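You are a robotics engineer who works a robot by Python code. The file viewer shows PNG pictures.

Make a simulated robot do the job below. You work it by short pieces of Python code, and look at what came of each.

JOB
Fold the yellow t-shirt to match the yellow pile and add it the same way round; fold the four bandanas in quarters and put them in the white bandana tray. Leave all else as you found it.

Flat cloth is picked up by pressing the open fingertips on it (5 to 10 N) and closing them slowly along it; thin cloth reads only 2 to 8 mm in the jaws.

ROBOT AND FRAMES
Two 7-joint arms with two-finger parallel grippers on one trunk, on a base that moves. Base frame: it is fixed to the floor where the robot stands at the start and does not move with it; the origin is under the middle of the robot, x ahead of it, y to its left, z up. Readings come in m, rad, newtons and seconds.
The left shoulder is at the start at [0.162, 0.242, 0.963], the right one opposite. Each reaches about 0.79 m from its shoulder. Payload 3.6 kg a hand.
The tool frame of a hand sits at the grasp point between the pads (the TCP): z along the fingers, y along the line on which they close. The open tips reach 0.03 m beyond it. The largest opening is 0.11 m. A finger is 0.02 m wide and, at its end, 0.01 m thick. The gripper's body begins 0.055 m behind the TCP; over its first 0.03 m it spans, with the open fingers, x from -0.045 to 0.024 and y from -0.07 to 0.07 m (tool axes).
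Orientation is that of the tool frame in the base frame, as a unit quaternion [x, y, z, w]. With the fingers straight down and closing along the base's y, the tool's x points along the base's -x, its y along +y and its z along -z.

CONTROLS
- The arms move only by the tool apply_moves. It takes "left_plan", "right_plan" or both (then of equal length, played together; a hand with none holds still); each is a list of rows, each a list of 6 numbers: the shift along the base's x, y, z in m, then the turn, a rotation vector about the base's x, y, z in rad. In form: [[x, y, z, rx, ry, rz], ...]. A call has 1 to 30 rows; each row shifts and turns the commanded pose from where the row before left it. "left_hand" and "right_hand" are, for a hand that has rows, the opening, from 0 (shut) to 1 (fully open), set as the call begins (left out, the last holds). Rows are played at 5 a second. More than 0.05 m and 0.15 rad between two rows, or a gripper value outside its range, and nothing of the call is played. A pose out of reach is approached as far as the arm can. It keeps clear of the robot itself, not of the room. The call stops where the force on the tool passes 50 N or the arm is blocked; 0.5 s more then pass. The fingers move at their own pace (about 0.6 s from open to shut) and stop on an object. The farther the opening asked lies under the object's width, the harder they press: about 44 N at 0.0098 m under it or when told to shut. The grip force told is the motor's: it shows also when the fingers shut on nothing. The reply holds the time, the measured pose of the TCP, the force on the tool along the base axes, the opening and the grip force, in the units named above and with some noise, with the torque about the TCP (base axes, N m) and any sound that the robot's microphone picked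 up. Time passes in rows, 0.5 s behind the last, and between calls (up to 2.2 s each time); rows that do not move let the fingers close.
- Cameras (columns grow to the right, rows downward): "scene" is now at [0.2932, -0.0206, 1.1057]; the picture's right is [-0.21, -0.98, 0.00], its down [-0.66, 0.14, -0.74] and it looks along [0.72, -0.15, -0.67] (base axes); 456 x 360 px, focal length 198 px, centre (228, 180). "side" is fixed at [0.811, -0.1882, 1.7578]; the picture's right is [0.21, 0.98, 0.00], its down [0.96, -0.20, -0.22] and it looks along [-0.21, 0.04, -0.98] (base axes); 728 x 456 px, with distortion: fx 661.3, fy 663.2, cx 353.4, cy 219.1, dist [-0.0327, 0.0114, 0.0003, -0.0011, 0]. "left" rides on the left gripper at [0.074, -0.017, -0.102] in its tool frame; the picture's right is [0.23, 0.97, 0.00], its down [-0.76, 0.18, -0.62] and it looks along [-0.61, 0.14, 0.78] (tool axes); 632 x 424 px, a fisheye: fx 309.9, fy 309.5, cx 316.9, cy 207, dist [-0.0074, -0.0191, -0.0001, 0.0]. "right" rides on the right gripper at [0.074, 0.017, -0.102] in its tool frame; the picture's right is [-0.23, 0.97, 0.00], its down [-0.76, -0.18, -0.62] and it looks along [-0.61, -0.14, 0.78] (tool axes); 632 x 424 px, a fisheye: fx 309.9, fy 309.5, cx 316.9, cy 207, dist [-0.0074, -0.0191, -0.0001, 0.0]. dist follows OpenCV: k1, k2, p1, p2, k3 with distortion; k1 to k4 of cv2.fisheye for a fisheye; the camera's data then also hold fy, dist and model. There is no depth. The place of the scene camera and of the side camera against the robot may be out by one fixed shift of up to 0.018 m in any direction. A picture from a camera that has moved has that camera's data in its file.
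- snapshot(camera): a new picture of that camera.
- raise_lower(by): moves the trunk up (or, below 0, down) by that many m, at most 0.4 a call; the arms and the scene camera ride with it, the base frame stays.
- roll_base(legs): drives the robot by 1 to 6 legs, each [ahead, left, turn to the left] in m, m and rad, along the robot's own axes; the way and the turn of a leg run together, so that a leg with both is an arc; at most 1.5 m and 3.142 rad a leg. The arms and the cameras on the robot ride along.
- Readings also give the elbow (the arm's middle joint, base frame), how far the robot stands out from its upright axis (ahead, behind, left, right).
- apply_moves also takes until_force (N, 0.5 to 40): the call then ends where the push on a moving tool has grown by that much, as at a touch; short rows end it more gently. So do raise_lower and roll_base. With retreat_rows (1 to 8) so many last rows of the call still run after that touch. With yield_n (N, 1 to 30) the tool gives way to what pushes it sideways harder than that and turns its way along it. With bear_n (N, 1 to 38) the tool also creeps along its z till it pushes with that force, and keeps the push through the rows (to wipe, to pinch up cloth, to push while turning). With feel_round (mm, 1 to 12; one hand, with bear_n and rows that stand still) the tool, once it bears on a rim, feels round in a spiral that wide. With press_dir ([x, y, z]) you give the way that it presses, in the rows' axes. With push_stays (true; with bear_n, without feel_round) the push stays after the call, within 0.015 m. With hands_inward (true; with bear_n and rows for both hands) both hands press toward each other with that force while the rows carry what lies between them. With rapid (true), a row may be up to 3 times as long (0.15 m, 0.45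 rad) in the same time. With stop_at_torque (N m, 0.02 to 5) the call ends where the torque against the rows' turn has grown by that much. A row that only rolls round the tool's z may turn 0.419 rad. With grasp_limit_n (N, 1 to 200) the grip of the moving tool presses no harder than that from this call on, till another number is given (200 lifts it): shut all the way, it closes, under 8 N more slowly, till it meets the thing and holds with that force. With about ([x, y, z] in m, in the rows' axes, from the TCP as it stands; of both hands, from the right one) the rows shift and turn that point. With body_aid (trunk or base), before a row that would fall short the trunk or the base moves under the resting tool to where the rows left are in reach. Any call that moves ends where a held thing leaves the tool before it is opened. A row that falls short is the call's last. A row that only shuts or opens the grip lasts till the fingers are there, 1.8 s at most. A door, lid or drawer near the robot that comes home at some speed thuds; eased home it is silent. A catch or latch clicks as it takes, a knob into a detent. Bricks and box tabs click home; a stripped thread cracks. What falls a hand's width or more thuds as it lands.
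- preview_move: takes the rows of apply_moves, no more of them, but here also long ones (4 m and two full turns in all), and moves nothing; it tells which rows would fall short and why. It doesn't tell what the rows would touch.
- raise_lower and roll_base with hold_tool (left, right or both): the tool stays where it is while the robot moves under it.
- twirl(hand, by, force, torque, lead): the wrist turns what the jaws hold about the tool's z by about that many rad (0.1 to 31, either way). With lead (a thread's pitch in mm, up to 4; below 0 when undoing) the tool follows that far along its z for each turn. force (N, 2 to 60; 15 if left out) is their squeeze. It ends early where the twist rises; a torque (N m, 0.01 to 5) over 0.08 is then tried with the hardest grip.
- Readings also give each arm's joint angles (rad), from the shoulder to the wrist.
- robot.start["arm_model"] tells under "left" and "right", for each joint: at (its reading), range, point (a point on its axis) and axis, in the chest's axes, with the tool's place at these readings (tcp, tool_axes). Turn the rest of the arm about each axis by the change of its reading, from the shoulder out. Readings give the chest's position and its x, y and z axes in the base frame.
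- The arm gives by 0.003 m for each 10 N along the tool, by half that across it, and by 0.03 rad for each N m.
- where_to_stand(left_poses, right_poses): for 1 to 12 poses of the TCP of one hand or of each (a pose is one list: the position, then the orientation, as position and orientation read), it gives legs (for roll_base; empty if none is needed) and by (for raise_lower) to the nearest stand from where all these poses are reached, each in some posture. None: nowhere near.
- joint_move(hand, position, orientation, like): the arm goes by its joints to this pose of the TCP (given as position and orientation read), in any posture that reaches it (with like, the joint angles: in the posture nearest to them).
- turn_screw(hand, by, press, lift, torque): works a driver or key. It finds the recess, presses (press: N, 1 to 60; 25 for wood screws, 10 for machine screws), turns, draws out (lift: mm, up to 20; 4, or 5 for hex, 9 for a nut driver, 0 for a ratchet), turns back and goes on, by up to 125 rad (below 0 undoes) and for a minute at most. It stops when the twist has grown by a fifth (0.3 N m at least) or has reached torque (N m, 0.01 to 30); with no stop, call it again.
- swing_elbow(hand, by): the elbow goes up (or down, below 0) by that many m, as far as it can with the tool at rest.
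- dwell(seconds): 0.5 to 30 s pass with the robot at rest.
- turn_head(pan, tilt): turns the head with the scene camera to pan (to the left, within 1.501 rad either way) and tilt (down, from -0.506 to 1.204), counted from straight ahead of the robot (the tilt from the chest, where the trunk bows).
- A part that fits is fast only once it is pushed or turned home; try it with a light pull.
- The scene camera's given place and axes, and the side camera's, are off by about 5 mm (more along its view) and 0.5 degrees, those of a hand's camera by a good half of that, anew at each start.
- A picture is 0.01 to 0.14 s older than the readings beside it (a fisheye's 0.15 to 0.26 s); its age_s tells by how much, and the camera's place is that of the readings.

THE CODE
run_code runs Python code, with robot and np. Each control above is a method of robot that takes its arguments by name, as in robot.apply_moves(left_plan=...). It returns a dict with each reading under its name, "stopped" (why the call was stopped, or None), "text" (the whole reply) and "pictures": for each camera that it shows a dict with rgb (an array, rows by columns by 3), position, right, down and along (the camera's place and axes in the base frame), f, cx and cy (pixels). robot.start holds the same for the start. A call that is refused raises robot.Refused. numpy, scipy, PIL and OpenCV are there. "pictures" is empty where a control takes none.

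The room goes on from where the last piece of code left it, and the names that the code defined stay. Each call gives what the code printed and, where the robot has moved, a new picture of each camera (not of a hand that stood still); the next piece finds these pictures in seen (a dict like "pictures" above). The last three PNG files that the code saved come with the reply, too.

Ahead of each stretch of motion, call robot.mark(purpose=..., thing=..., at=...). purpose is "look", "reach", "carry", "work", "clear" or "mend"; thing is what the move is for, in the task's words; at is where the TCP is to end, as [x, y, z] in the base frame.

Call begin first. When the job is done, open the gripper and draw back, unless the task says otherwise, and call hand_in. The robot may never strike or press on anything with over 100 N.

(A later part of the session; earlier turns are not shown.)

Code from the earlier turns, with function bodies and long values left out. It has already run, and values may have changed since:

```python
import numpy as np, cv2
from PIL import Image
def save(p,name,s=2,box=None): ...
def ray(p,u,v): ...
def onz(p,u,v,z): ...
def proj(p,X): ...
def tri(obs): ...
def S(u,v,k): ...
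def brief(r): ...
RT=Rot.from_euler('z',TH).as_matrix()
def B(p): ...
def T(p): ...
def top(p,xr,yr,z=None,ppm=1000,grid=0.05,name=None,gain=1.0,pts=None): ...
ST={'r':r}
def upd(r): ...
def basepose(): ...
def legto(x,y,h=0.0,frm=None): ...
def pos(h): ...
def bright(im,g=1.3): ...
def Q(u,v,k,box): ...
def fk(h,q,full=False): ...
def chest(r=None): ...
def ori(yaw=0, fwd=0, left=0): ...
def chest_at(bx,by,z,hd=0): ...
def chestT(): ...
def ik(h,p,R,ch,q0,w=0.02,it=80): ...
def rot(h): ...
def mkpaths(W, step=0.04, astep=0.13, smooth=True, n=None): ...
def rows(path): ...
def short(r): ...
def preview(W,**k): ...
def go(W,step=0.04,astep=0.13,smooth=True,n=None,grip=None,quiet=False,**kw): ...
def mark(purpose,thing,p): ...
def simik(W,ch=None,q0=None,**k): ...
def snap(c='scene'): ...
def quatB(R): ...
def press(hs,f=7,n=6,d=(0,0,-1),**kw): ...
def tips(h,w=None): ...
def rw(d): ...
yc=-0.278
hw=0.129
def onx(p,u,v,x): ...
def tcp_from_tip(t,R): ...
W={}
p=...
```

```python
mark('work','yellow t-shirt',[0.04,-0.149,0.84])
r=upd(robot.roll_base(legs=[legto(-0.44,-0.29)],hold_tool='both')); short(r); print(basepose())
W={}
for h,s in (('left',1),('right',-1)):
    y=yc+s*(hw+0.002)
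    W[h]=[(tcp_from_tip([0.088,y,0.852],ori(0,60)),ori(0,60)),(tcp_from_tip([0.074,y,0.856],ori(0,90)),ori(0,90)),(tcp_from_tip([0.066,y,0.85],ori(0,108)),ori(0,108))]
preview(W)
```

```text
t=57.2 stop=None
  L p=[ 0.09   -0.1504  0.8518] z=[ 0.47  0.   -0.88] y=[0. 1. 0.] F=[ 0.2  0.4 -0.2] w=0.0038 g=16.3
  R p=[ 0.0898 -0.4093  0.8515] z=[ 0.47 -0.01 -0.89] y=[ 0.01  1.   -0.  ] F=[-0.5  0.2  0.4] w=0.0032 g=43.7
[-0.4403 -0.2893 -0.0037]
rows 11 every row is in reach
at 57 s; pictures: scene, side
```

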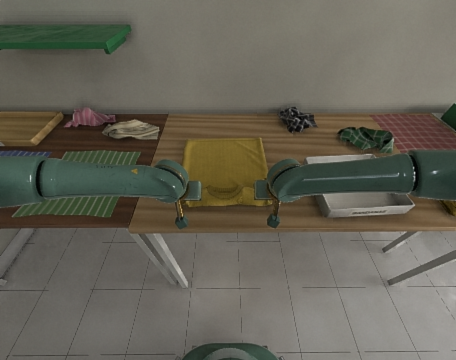

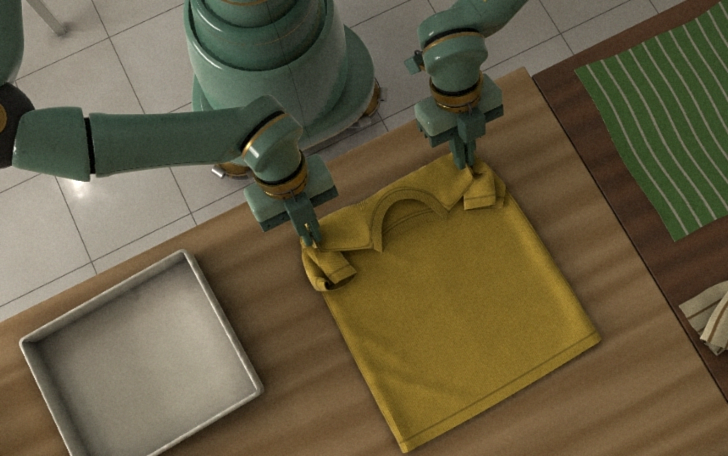

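```python
r=go(W,astep=0.11)
top(snap('side'),(-0.1,0.5),(-0.6,0.05),ppm=1400,name='a.png',gain=1.3,z=0.808)
save(bright(snap()['rgb']),'b.png',5,(140,120,320,240))
```

```text
t=60.2 stop=None
  L p=[ 0.0369 -0.1475  0.8407] z=[ 0.95 -0.    0.31] y=[ 0.  1. -0.] F=[-0.4  0.7  0.2] w=0.0038 g=16.2
  R p=[ 0.0367 -0.4093  0.8414] z=[0.95 0.   0.32] y=[-0.  1. -0.] F=[-0.3  0.4  0. ] w=0.0032 g=44.1
left joints allow a turn about the tool's z of: [6.283, -0.349]
right joints allow a turn about the tool's z of: [0.349, -6.283]
at 61 s; pictures: scene, right, left, side, a.png, b.png
```

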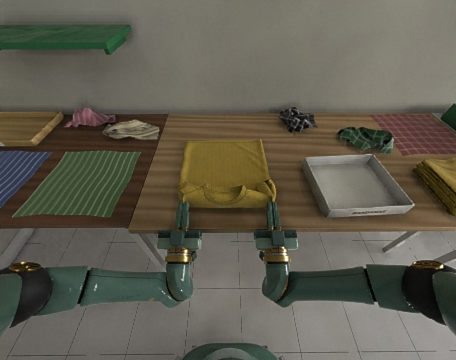

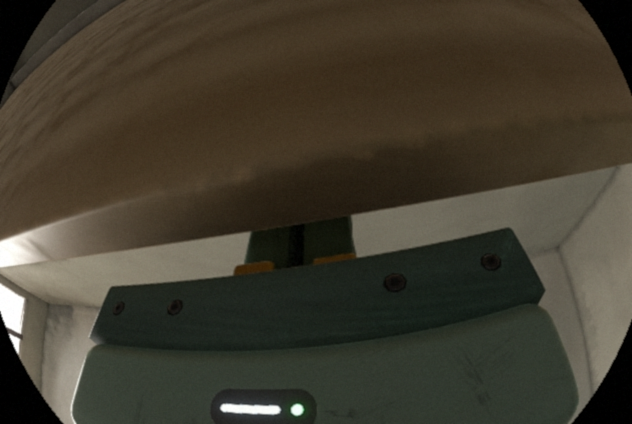

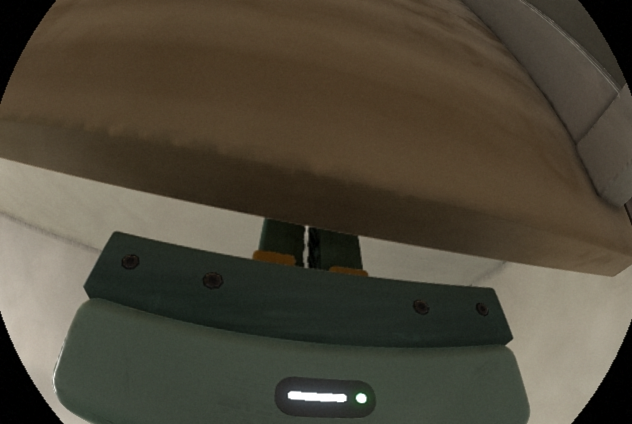

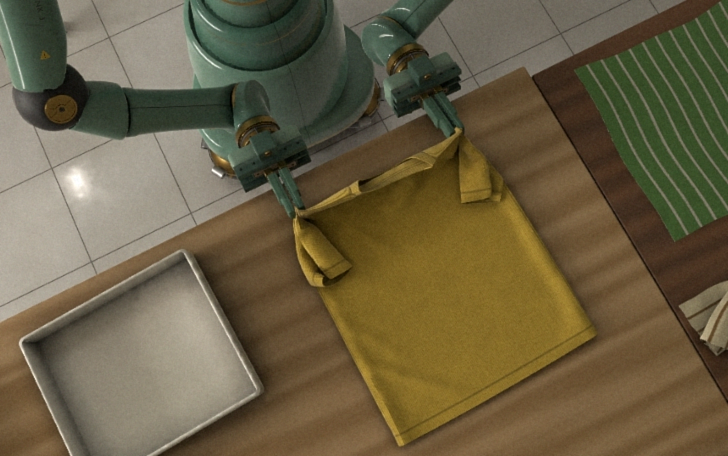

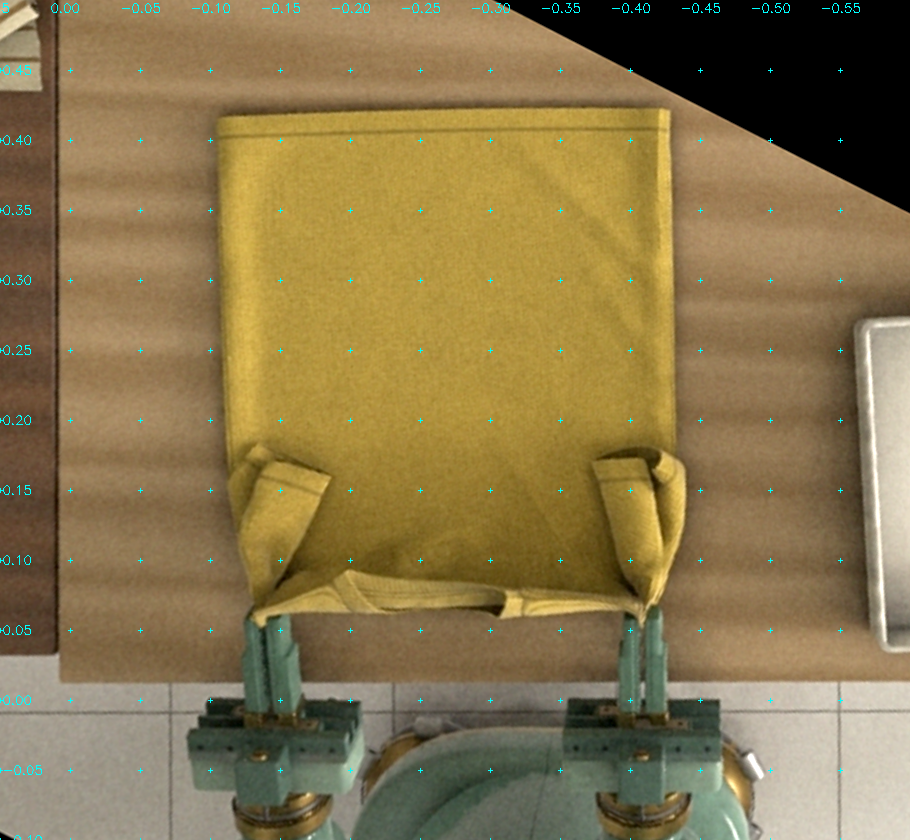

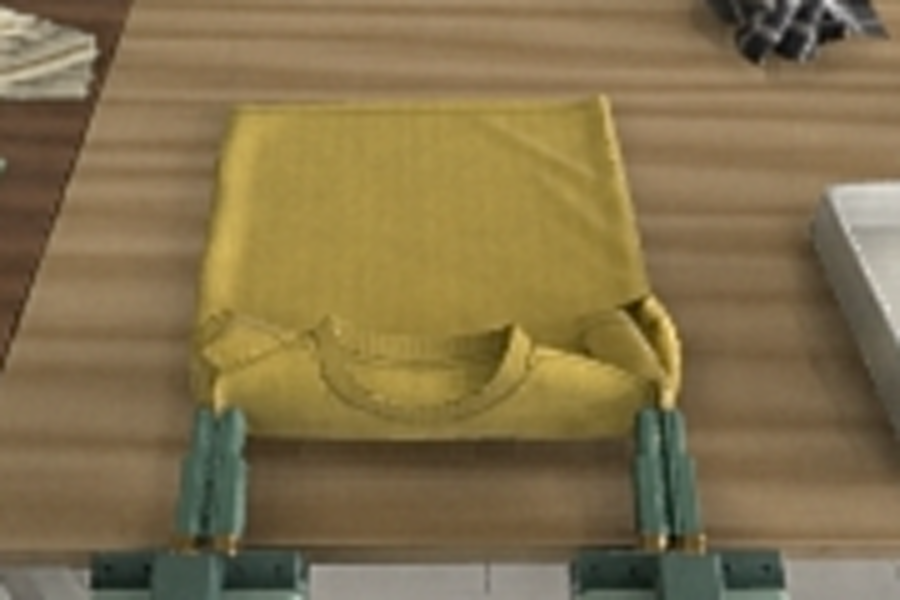

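```python
W={}
for h,s in (('left',1),('right',-1)):
    y=yc+s*(hw+0.003)
    W[h]=[(tcp_from_tip([0.046,y,0.854],ori(0,131)),ori(0,131))]
p,R=W['left'][0]
for nm,v in [('cam',[0.074,0,-0.102]),('body',[0.024,0,-0.055]),('f0',[0.012,0,0]),('f1',[0.012,0,-0.03]),('f2',[0.012,0,-0.055])]: print(nm,p+R@np.array(v))
preview(W); simik(W)
```

```text
cam [-0.0051 -0.146   0.7116]
body [-0.0024 -0.146   0.7801]
f0 [ 0.0312 -0.146   0.8253]
f1 [ 0.0086 -0.146   0.8056]
f2 [-0.0103 -0.146   0.7892]
rows 4 left hand would fall short: row 4 (row 4: joint 7 at its end (1 is at the shoulder); short by 0.003 m and 0.07 rad; another posture of the arm reaches the last pose; with body_aid the robot looks for a place from which the rows are in reach)
right hand would fall short: row 4 (row 4: joint 7 at its end (1 is at the shoulder); short by 0.002 m and 0.052 rad; another posture of the arm reaches the last pose; with body_aid the robot looks for a place from which the rows are in reach)
left worst 0.0168 min [ 0.36  0.29 -1.82  1.11 -1.57 -2.04  2.85] max [ 0.8   0.48 -1.07  1.47 -0.61 -1.77  2.98]
right worst 0.0142 min [ 0.39  0.22 -1.84  1.05 -1.57 -2.08  2.83] max [ 0.81  0.41 -1.1   1.44 -0.57 -1.79  2.98]
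at 61 s; pictures: scene, side
```

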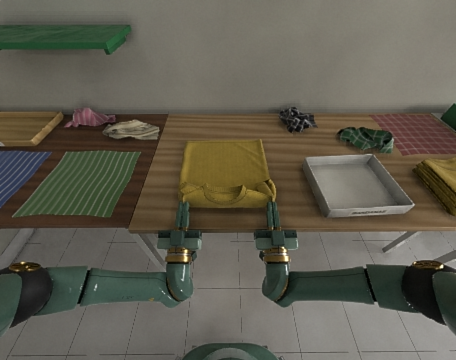

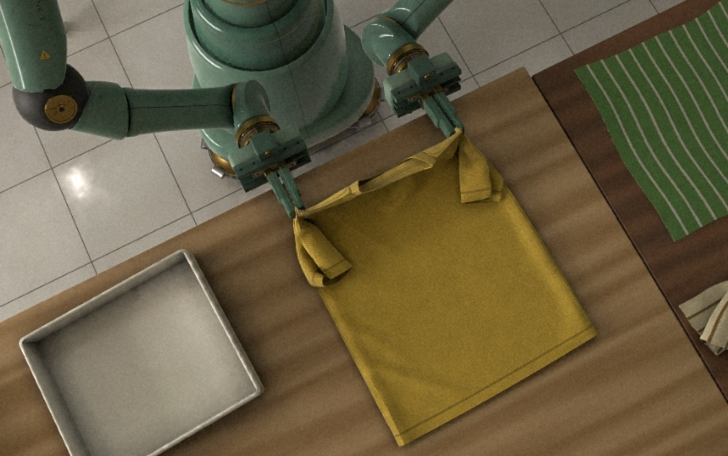

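```python
W={}
for h,s in (('left',1),('right',-1)):
    y=yc+s*(hw+0.003)
    W[h]=[(tcp_from_tip([0.046,y,0.854],ori(0,124)),ori(0,124))]
preview(W,astep=0.145)
r=go(W,astep=0.145)
top(snap('side'),(-0.1,0.5),(-0.6,0.05),ppm=1400,name='a.png',gain=1.3,z=0.808)
save(bright(snap()['rgb']),'b.png',5,(140,120,320,240))
```

```text
rows 2 every row is in reach
t=61.5 stop=None
  L p=[ 0.0211 -0.1461  0.8367] z=[ 0.83 -0.    0.56] y=[-0.  1.  0.] F=[-0.8  0.2  0.4] w=0.0038 g=16.5
  R p=[ 0.0213 -0.4098  0.8365] z=[ 0.83 -0.    0.55] y=[0.   1.   0.01] F=[-0.3  0.7 -0.2] w=0.0032 g=43.8
left joints allow a turn about the tool's z of: [6.283, 0.0]
right joints allow a turn about the tool's z of: [0.0, -6.283]
at 62 s; pictures: scene, right, left, side, a.png, b.png
```

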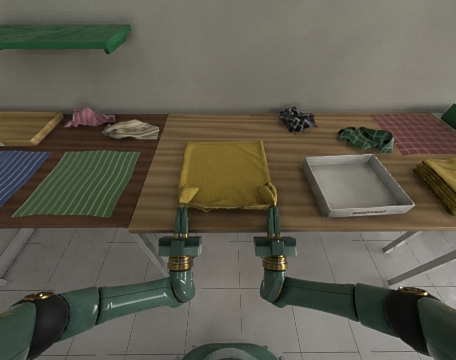

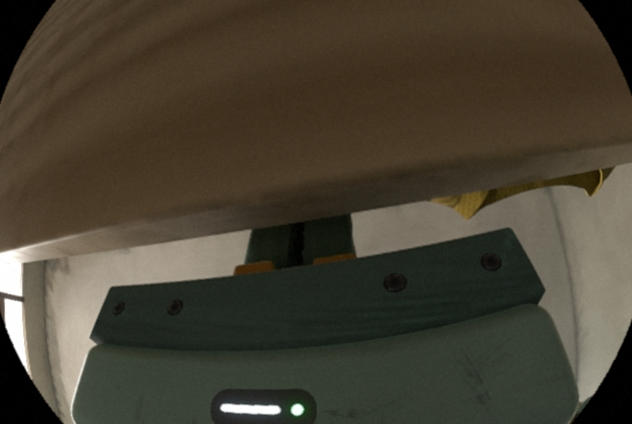

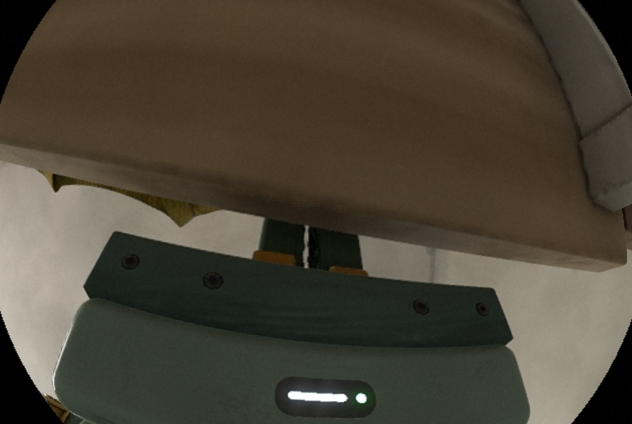

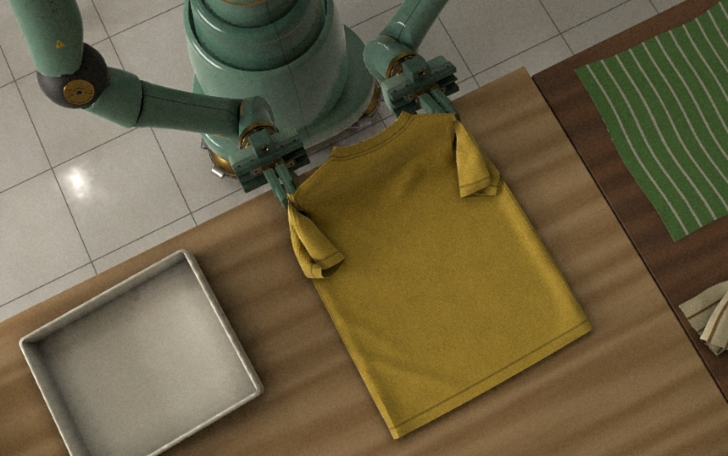

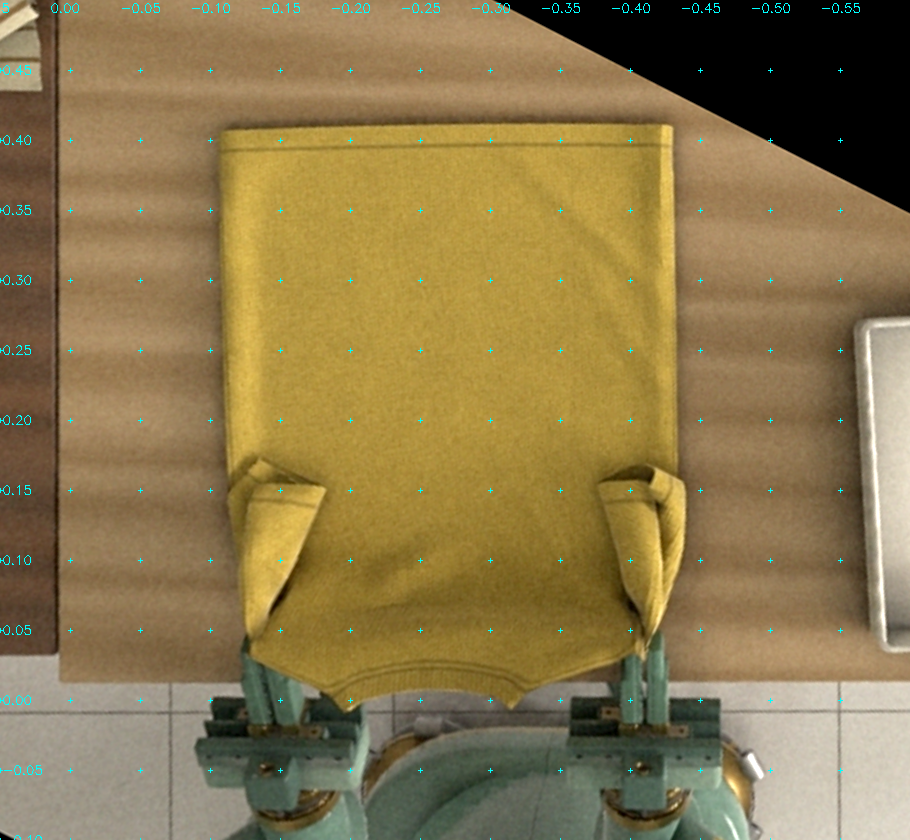

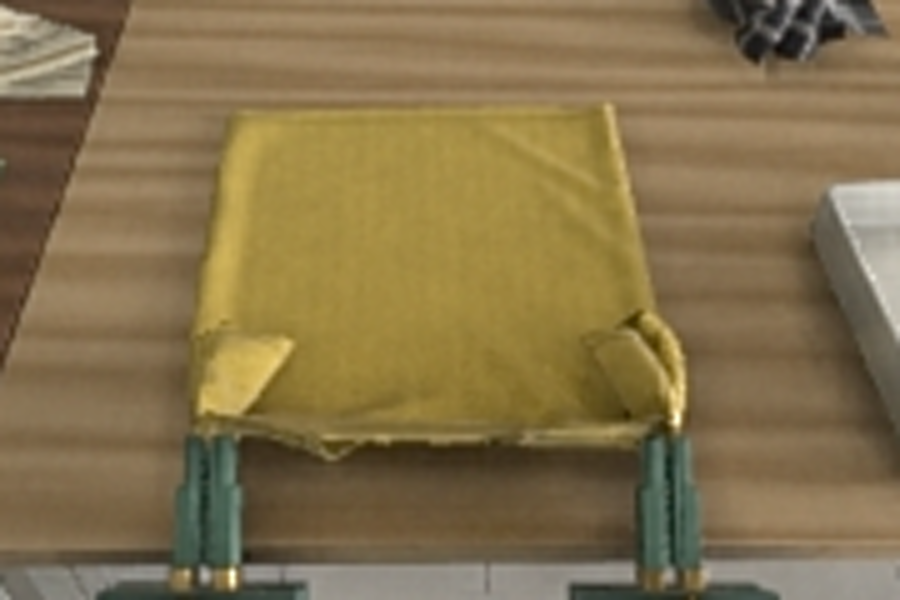

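```python
W={}
for h,s in (('left',1),('right',-1)):
    y=yc+s*(hw+0.003); R1=ori(0,124); p0=pos(h)
    W[h]=[(p0-0.004*R1[:,2],R1),(p0+[-0.045,0,-0.02],ori(0,118)),([-0.065,y+s*0.01,0.84],ori(0,90)),([-0.03,y+s*0.03,0.93],ori(0,45)),([0.05,y+s*0.04,0.97],ori(0,10))]
preview(W)
mark('clear','yellow t-shirt',W['left'][-1][0])
r=upd(robot.apply_moves(left_plan=[[0]*6],right_plan=[[0]*6],left_hand=0.3,right_hand=0.3))
r=go(W,step=0.025,astep=0.14)
top(snap('side'),(-0.1,0.5),(-0.6,0.05),ppm=1400,name='a.png',gain=1.3,z=0.81)
```

```text
rows 16 every row is in reach
t=67.2 stop=None
  L p=[ 0.0501 -0.1061  0.9708] z=[ 0.18  0.   -0.98] y=[-0.  1.  0.] F=[ 0.2 -0.1 -0.1] w=0.0328 g=0.1
  R p=[ 0.0501 -0.4502  0.9705] z=[ 0.18  0.   -0.98] y=[-0.  1.  0.] F=[-0.6 -0.2  0. ] w=0.0331 g=0.0
left joints allow a turn about the tool's z of: [5.061, -1.222]
right joints allow a turn about the tool's z of: [1.222, -5.061]
at 67 s; pictures: scene, right, left, side, a.png
```

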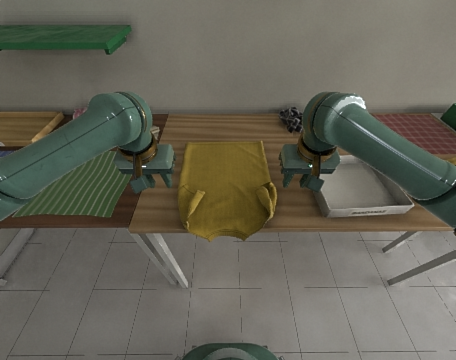

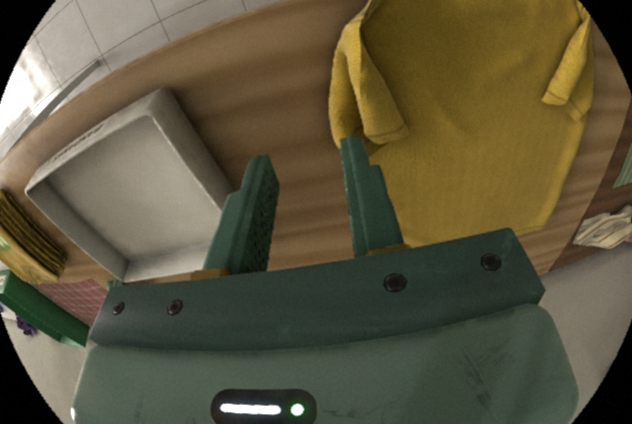

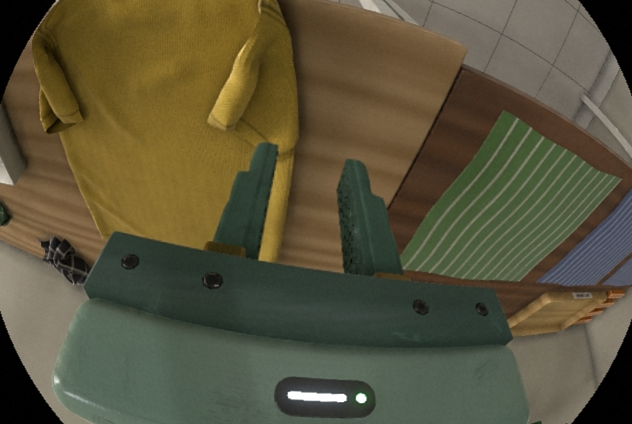

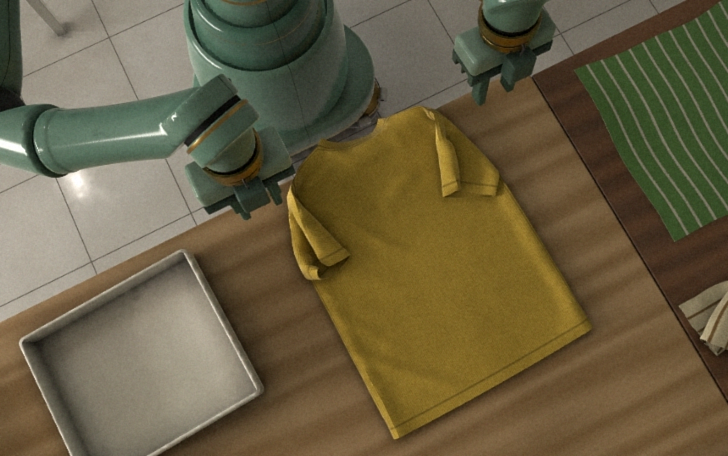

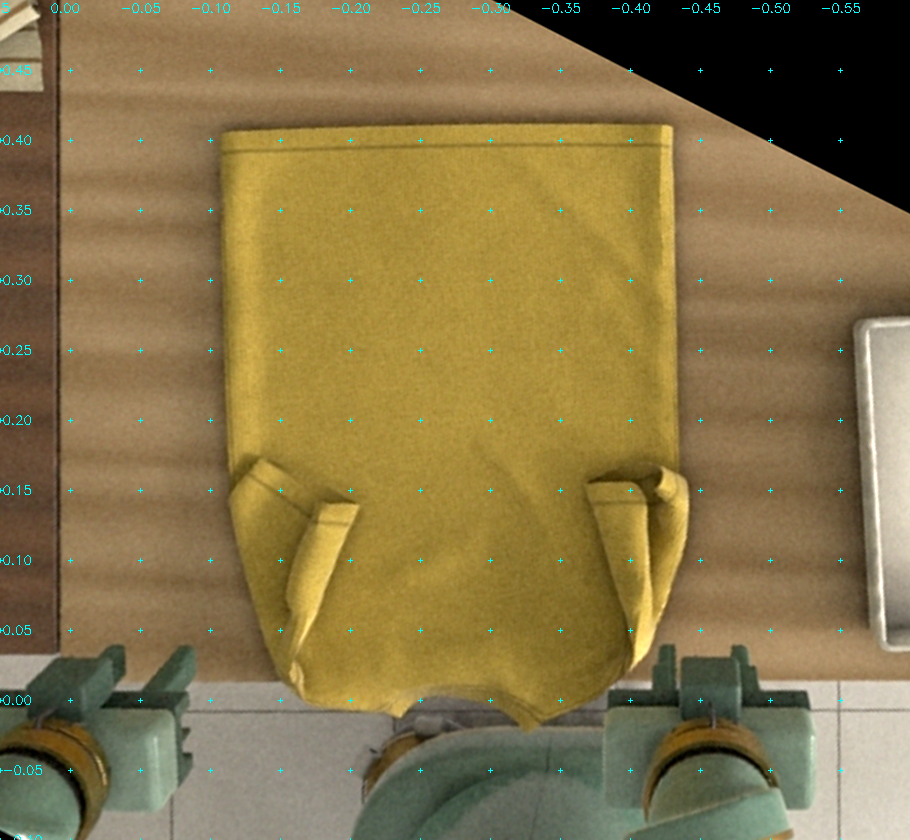

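```python
L,R_,SC,SD=snap('left'),snap('right'),snap(),snap('side')
def crop(p,box,k,g=1.3,tick=10):
    im=cv2.resize(bright(p['rgb'],g)[box[1]:box[3],box[0]:box[2]],None,fx=k,fy=k,interpolation=cv2.INTER_CUBIC); im=np.ascontiguousarray(im)
    for u in range(int(np.ceil(box[0]/tick)*tick),box[2],tick):
        c=int((u-box[0]+.5)*k); cv2.line(im,(c,0),(c,6),(0,255,255),1)
        if u%(2*tick)==0: cv2.putText(im,str(u),(c-12,19),0,0.42,(0,255,255),1)
        for v in range(int(np.ceil(box[1]/tick)*tick),box[3],tick):
            if u%(2*tick)==0 and v%(2*tick)==0: cv2.drawMarker(im,(c,int((v-box[1]+.5)*k)),(0,255,255),cv2.MARKER_CROSS,4,1)
    for v in range(int(np.ceil(box[1]/tick)*tick),box[3],tick):
        r_=int((v-box[1]+.5)*k); cv2.line(im,(0,r_),(6,r_),(0,255,255),1)
        if v%(2*tick)==0: cv2.putText(im,str(v),(8,r_+4),0,0.42,(0,255,255),1)
    return im
def hs(ims,name):
    H=max(i.shape[0] for i in ims); Image.fromarray(np.hstack([np.pad(i,((0,H-i.shape[0]),(0,4),(0,0))) for i in ims])).save(name)
hs([crop(L,(190,0,310,160),4),crop(R_,(520,0,610,140),4),crop(SD,(410,95,520,210),5)],'a.png')
hs([crop(L,(20,0,110,160),4),crop(R_,(320,0,420,170),4),crop(SD,(275,170,365,290),5)],'b.png')
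```

```text
at 67 s; pictures: a.png, b.png
```

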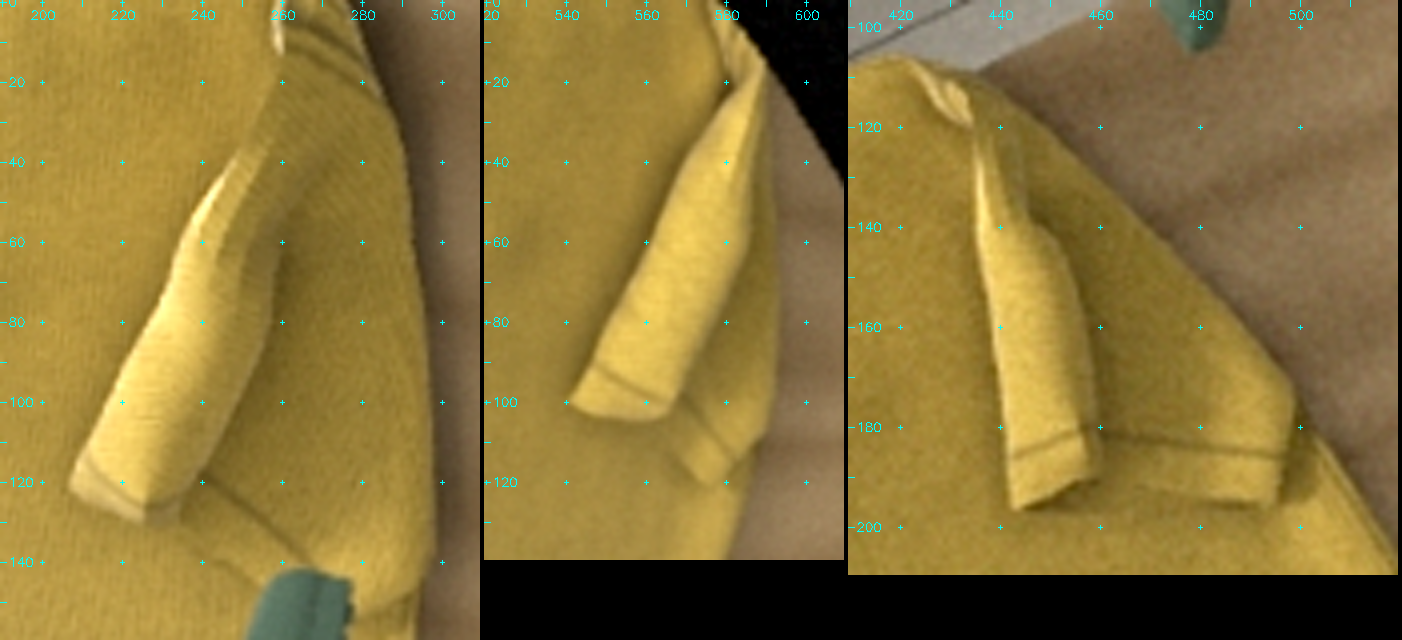

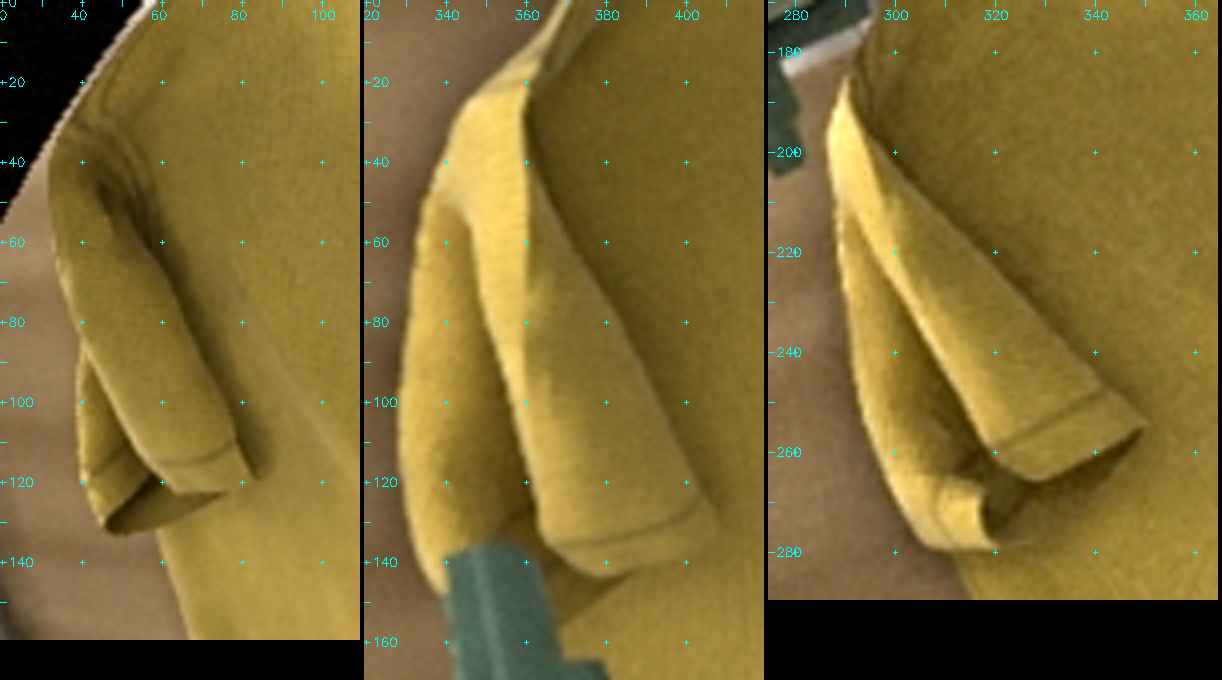

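```python
def t3(nm,*o):
    X,e=tri(list(o)); print(nm,T(X),e); return T(X)
t3('Ltip',(L,207,121),(R_,541,100),(SD,443,196))
t3('Lridge seam',(L,226,125),(R_,562,98),(SD,455,181))
t3('Lunder',(R_,577,121),(SD,494,195))
t3('Rtip',(L,84,119),(R_,408,131),(SD,350,255))
t3('Rridge seam',(L,58,114),(R_,365,133),(SD,320,259))
t3('Rridge end',(L,63,122),(R_,374,143),(SD,326,266))
t3('Rshoulder',(L,36,30),(R_,352,22),(SD,290,187))
t3('Lshoulder',(L,258,12),(SD,434,119))
```

```text
Ltip [ 0.1374 -0.2049  0.8065] [0.0039, 0.0048, 0.0014]
Lridge seam [ 0.1282 -0.1817  0.8195] [0.0047, 0.0053, 0.0011]
Lunder [ 0.1693 -0.1328  0.806 ] [0.0037, 0.0037]
Rtip [ 0.1547 -0.3695  0.8073] [0.0035, 0.004, 0.0017]
Rridge seam [ 0.1435 -0.4118  0.8134] [0.0056, 0.0055, 0.0031]
Rridge end [ 0.1564 -0.4066  0.8136] [0.0046, 0.0034, 0.0019]
Rshoulder [ 0.0275 -0.407   0.8269] [0.0024, 0.0055, 0.0054]
Lshoulder [ 0.0251 -0.164   0.8128] [0.0047, 0.0047]
at 67 s; pictures: none, as the robot has not moved
```

```python
mark('reach','yellow t-shirt',[0.24,-0.09,0.97])
r=upd(robot.roll_base(legs=[legto(-0.25,-0.275)])); print(basepose())
yc=-0.2715
W={'left':[([0.37,-0.121,0.89],ori(0,15)),([0.39,-0.121,0.848],ori(0,15)),([0.39,-0.135,0.838],ori(0,15)),([0.39,-0.17,0.88],ori(0,15,10)),([0.39,-0.25,0.85],ori(0,15,35))],
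   'right':[([0.125,-0.22,0.90],ori(-20)),([0.118,-0.189,0.86],ori(-20)),([0.118,-0.189,0.842],ori(-20)),([0.10,-0.24,0.92],ori(-35)),([0.087,-0.318,0.855],ori(-50))]}
preview(W); simik(W)
```

```text
[-0.2457 -0.2777 -0.0007]
rows 15 left hand would fall short: row 14, 15 (row 14: the arm is stretched; short by 0.01 m and 0.052 rad; the last pose is in reach with the trunk moved by -0.2 m; with body_aid the robot looks for a place from which the rows are in reach)
left worst 0.0372 min [ 1.13 -0.37 -1.57  0.2   1.06 -2.23  1.1 ] max [ 1.36  0.68 -0.95  1.91  1.88 -1.63  1.84]
right worst 0.0002 min [ 1.04 -0.09 -2.49  1.53  1.62 -2.34  1.91] max [ 2.08  0.58 -1.    2.03  1.97 -0.66  2.98]
at 70 s; pictures: scene, right, left, side
```

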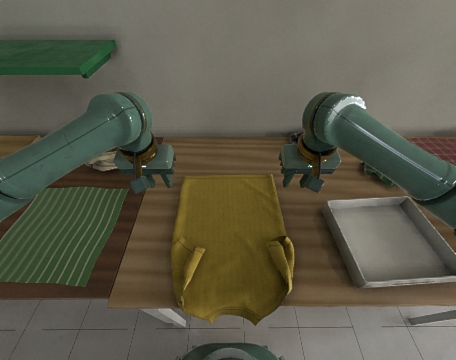

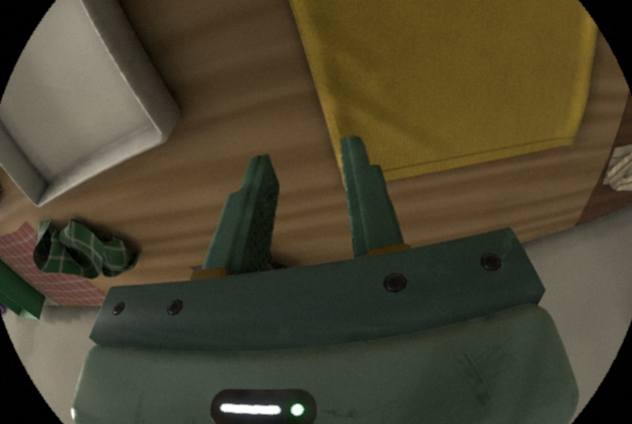

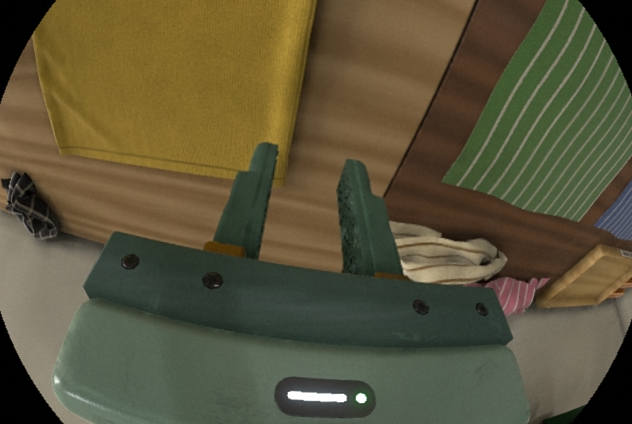

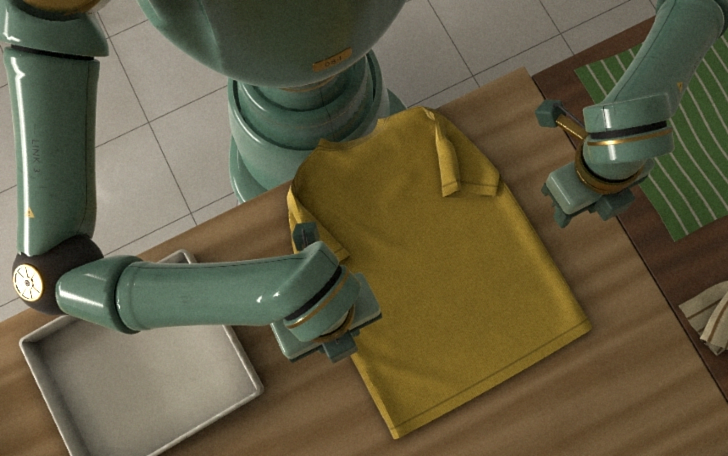

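```python
W={'left':[([0.35,-0.115,0.90],ori(0,17)),([0.388,-0.121,0.852],ori(0,20))],
   'right':[([0.15,-0.26,0.93],ori(-10)),([0.118,-0.187,0.872],ori(-15))]}
mark('reach','yellow t-shirt',W['left'][-1][0])
r=go(W,step=0.03,grip={'left':0.036,'right':0.046})
def handview(h,z=0.812,r_=0.09,ppm=3500,p=None):
    p=p or snap(h); c=tips(h).mean(0)
    return top(p,(c[0]-r_,c[0]+r_),(c[1]-r_,c[1]+r_),ppm=ppm,z=z,grid=0.02,pts=tips(h),gain=1.4)
hs([handview('left',0.808),handview('right',0.82)],'a.png')
```

```text
t=73.1 stop=None
  L p=[ 0.3882 -0.1213  0.8519] z=[ 0.34  0.   -0.94] y=[-0.  1.  0.] F=[ 0.1  0.1 -0.3] w=0.0357 g=0.1
  R p=[ 0.1179 -0.1871  0.8718] z=[ 0.  0. -1.] y=[0.26 0.97 0.  ] F=[ 0.1 -0.2  0.1] w=0.0461 g=0.1
left joints allow a turn about the tool's z of: [4.189, -2.094]
right joints allow a turn about the tool's z of: [0.524, -5.585]
at 73 s; pictures: scene, right, left, side, a.png
```

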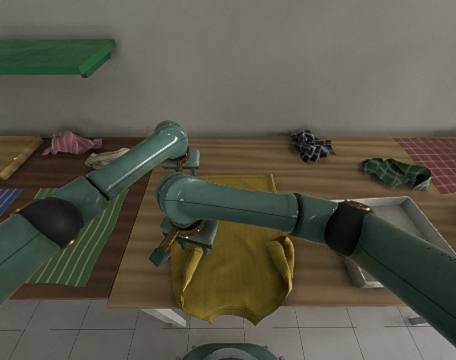

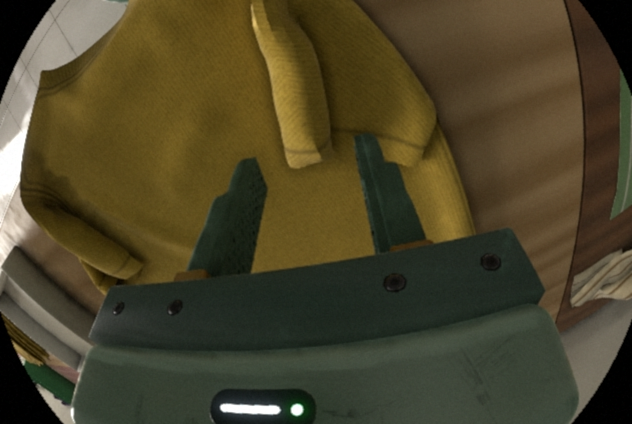

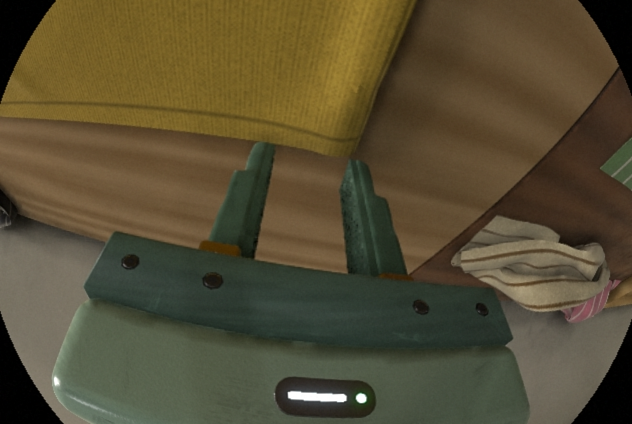

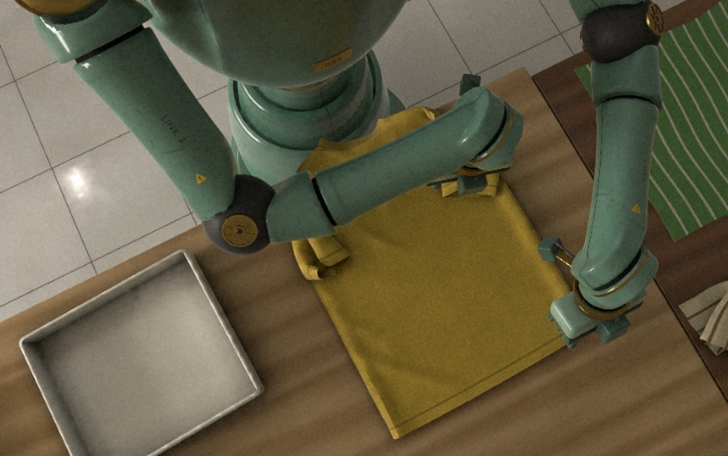

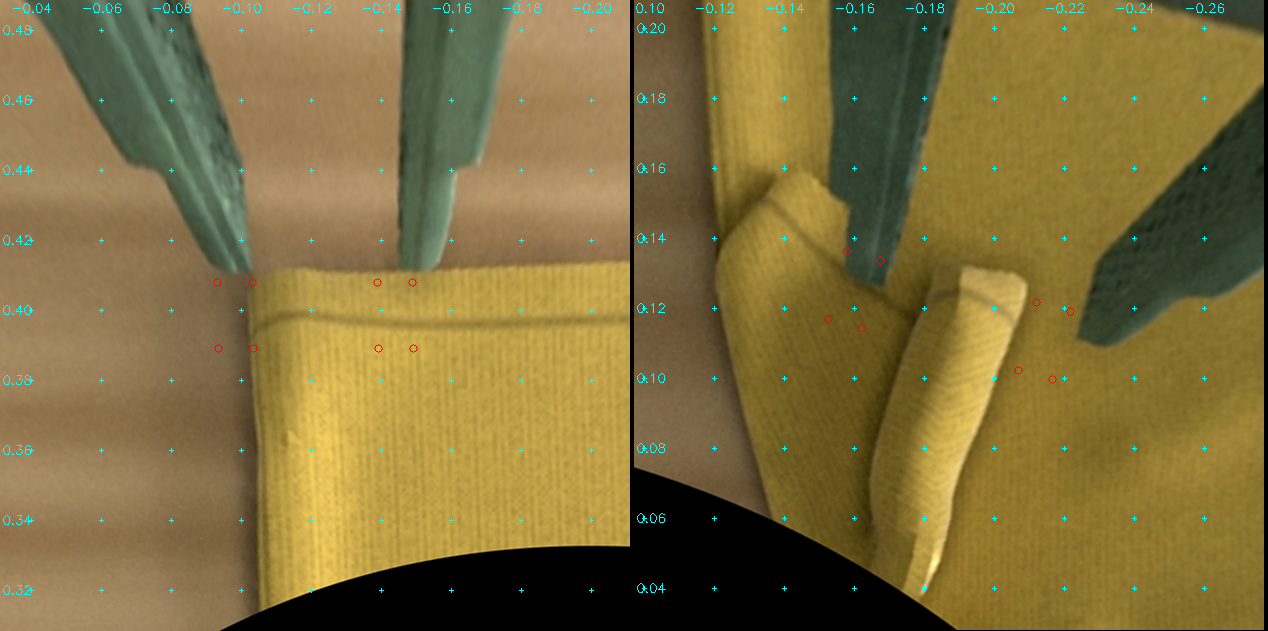

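```python
W={'left':[([0.383,-0.116,0.845],ori(0,20))],'right':[([0.110,-0.188,0.8435],ori(-15))]}
r=go(W,n=3)
r=press(['left'],7,6)
r=upd(robot.apply_moves(left_plan=[rw([0,-0.003,0])]*4+[[0]*6]*2,left_hand=0,bear_n=7,press_dir=[0,0,-1],grasp_limit_n=40)); short(r)
r=upd(robot.apply_moves(right_plan=[[0]*6]*4,right_hand=0,grasp_limit_n=40)); short(r)
```

```text
t=74.1 stop=None
  L p=[ 0.3823 -0.1162  0.8443] z=[ 0.34  0.   -0.94] y=[-0.  1.  0.] F=[ 0.3  0.  -0.2] w=0.0357 g=0.0
  R p=[ 0.1101 -0.1877  0.8439] z=[ 0.  0. -1.] y=[0.26 0.97 0.  ] F=[-0.3  0.1  0. ] w=0.0461 g=0.0
left joints allow a turn about the tool's z of: [4.189, -2.269]
right joints allow a turn about the tool's z of: [0.524, -5.411]
t=75.4 stop=None
  L p=[ 0.3829 -0.1164  0.8366] z=[ 0.35 -0.   -0.94] y=[ 0.  1. -0.] F=[-1.   1.8  8.2] w=0.0357 g=0.1
  R p=[ 0.1096 -0.1877  0.8439] z=[ 0.  0. -1.] y=[0.26 0.97 0.  ] F=[0.  0.1 0.2] w=0.0461 g=0.0
left joints allow a turn about the tool's z of: [4.189, -2.269]
t=76.8 stop=None
  L p=[ 0.3832 -0.1278  0.8368] z=[ 0.35 -0.01 -0.94] y=[ 0.    1.   -0.01] F=[0.8 1.9 6.9] w=0.0029 g=44.4
  R p=[ 0.1097 -0.1876  0.844 ] z=[ 0.  0. -1.] y=[0.26 0.97 0.  ] F=[0.  0.1 0. ] w=0.0461 g=0.2
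left joints allow a turn about the tool's z of: [4.189, -2.269]
t=78.8 stop=None
  L p=[ 0.3832 -0.1278  0.8368] z=[ 0.35 -0.01 -0.94] y=[ 0.    1.   -0.01] F=[0.7 1.9 6.9] w=0.0029 g=44.6
  R p=[ 0.11   -0.1876  0.8435] z=[ 0.  0. -1.] y=[0.26 0.97 0.  ] F=[-0.2  0.1  0.4] w=0.0029 g=43.7
right joints allow a turn about the tool's z of: [0.524, -5.411]
at 79 s; pictures: scene, right, left, side
```

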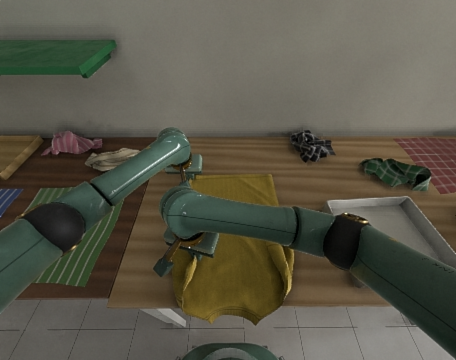

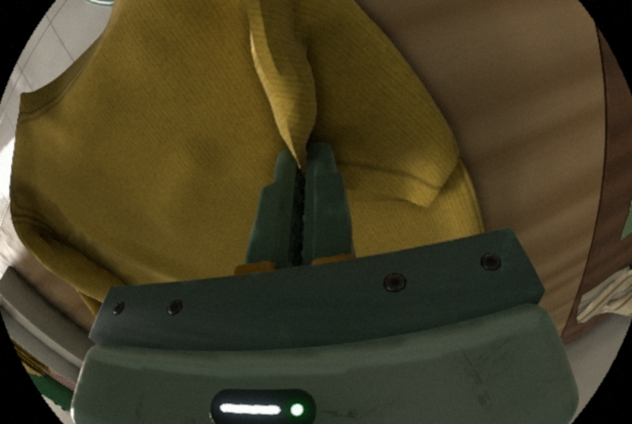

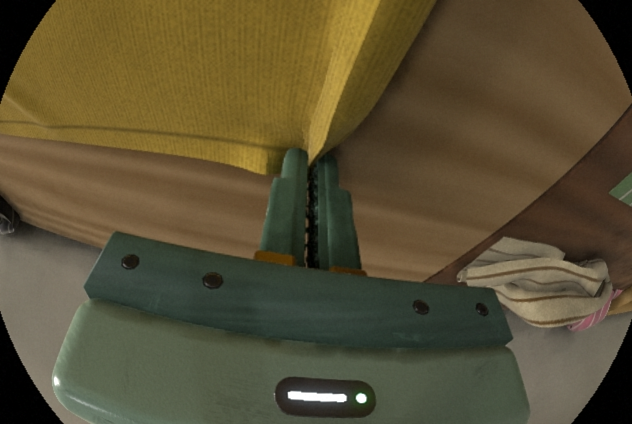

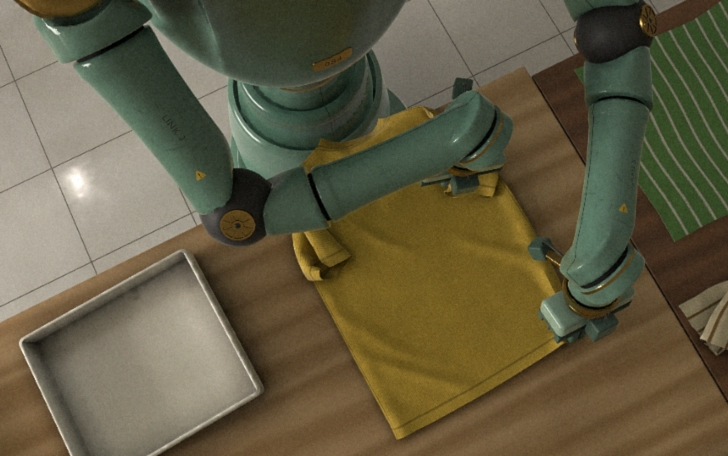

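```python
W={'left':[([0.383,-0.140,0.868],ori(0,22,3)),([0.383,-0.183,0.89],ori(0,26,12))],
   'right':[([0.105,-0.195,0.885],ori(-15)),([0.092,-0.235,0.93],ori(-25))]}
mark('work','yellow t-shirt',[0.383,-0.245,0.85])
r=go(W,step=0.016)
top(snap('side'),(-0.1,0.5),(-0.6,0.05),ppm=1400,name='a.png',gain=1.3,z=0.81)
```

```text
t=80.7 stop=None
  L p=[ 0.3833 -0.1838  0.8868] z=[ 0.43  0.21 -0.88] y=[-0.05  0.98  0.21] F=[-0.  -0.4 -0.4] w=0.0029 g=43.8
  R p=[ 0.0923 -0.2354  0.9307] z=[ 0.  0. -1.] y=[0.42 0.91 0.  ] F=[-0.2 -0.4  0.2] w=0.0029 g=44.1
left joints allow a turn about the tool's z of: [4.538, -1.92]
right joints allow a turn about the tool's z of: [0.175, -6.283]
at 81 s; pictures: scene, right, left, side, a.png
```

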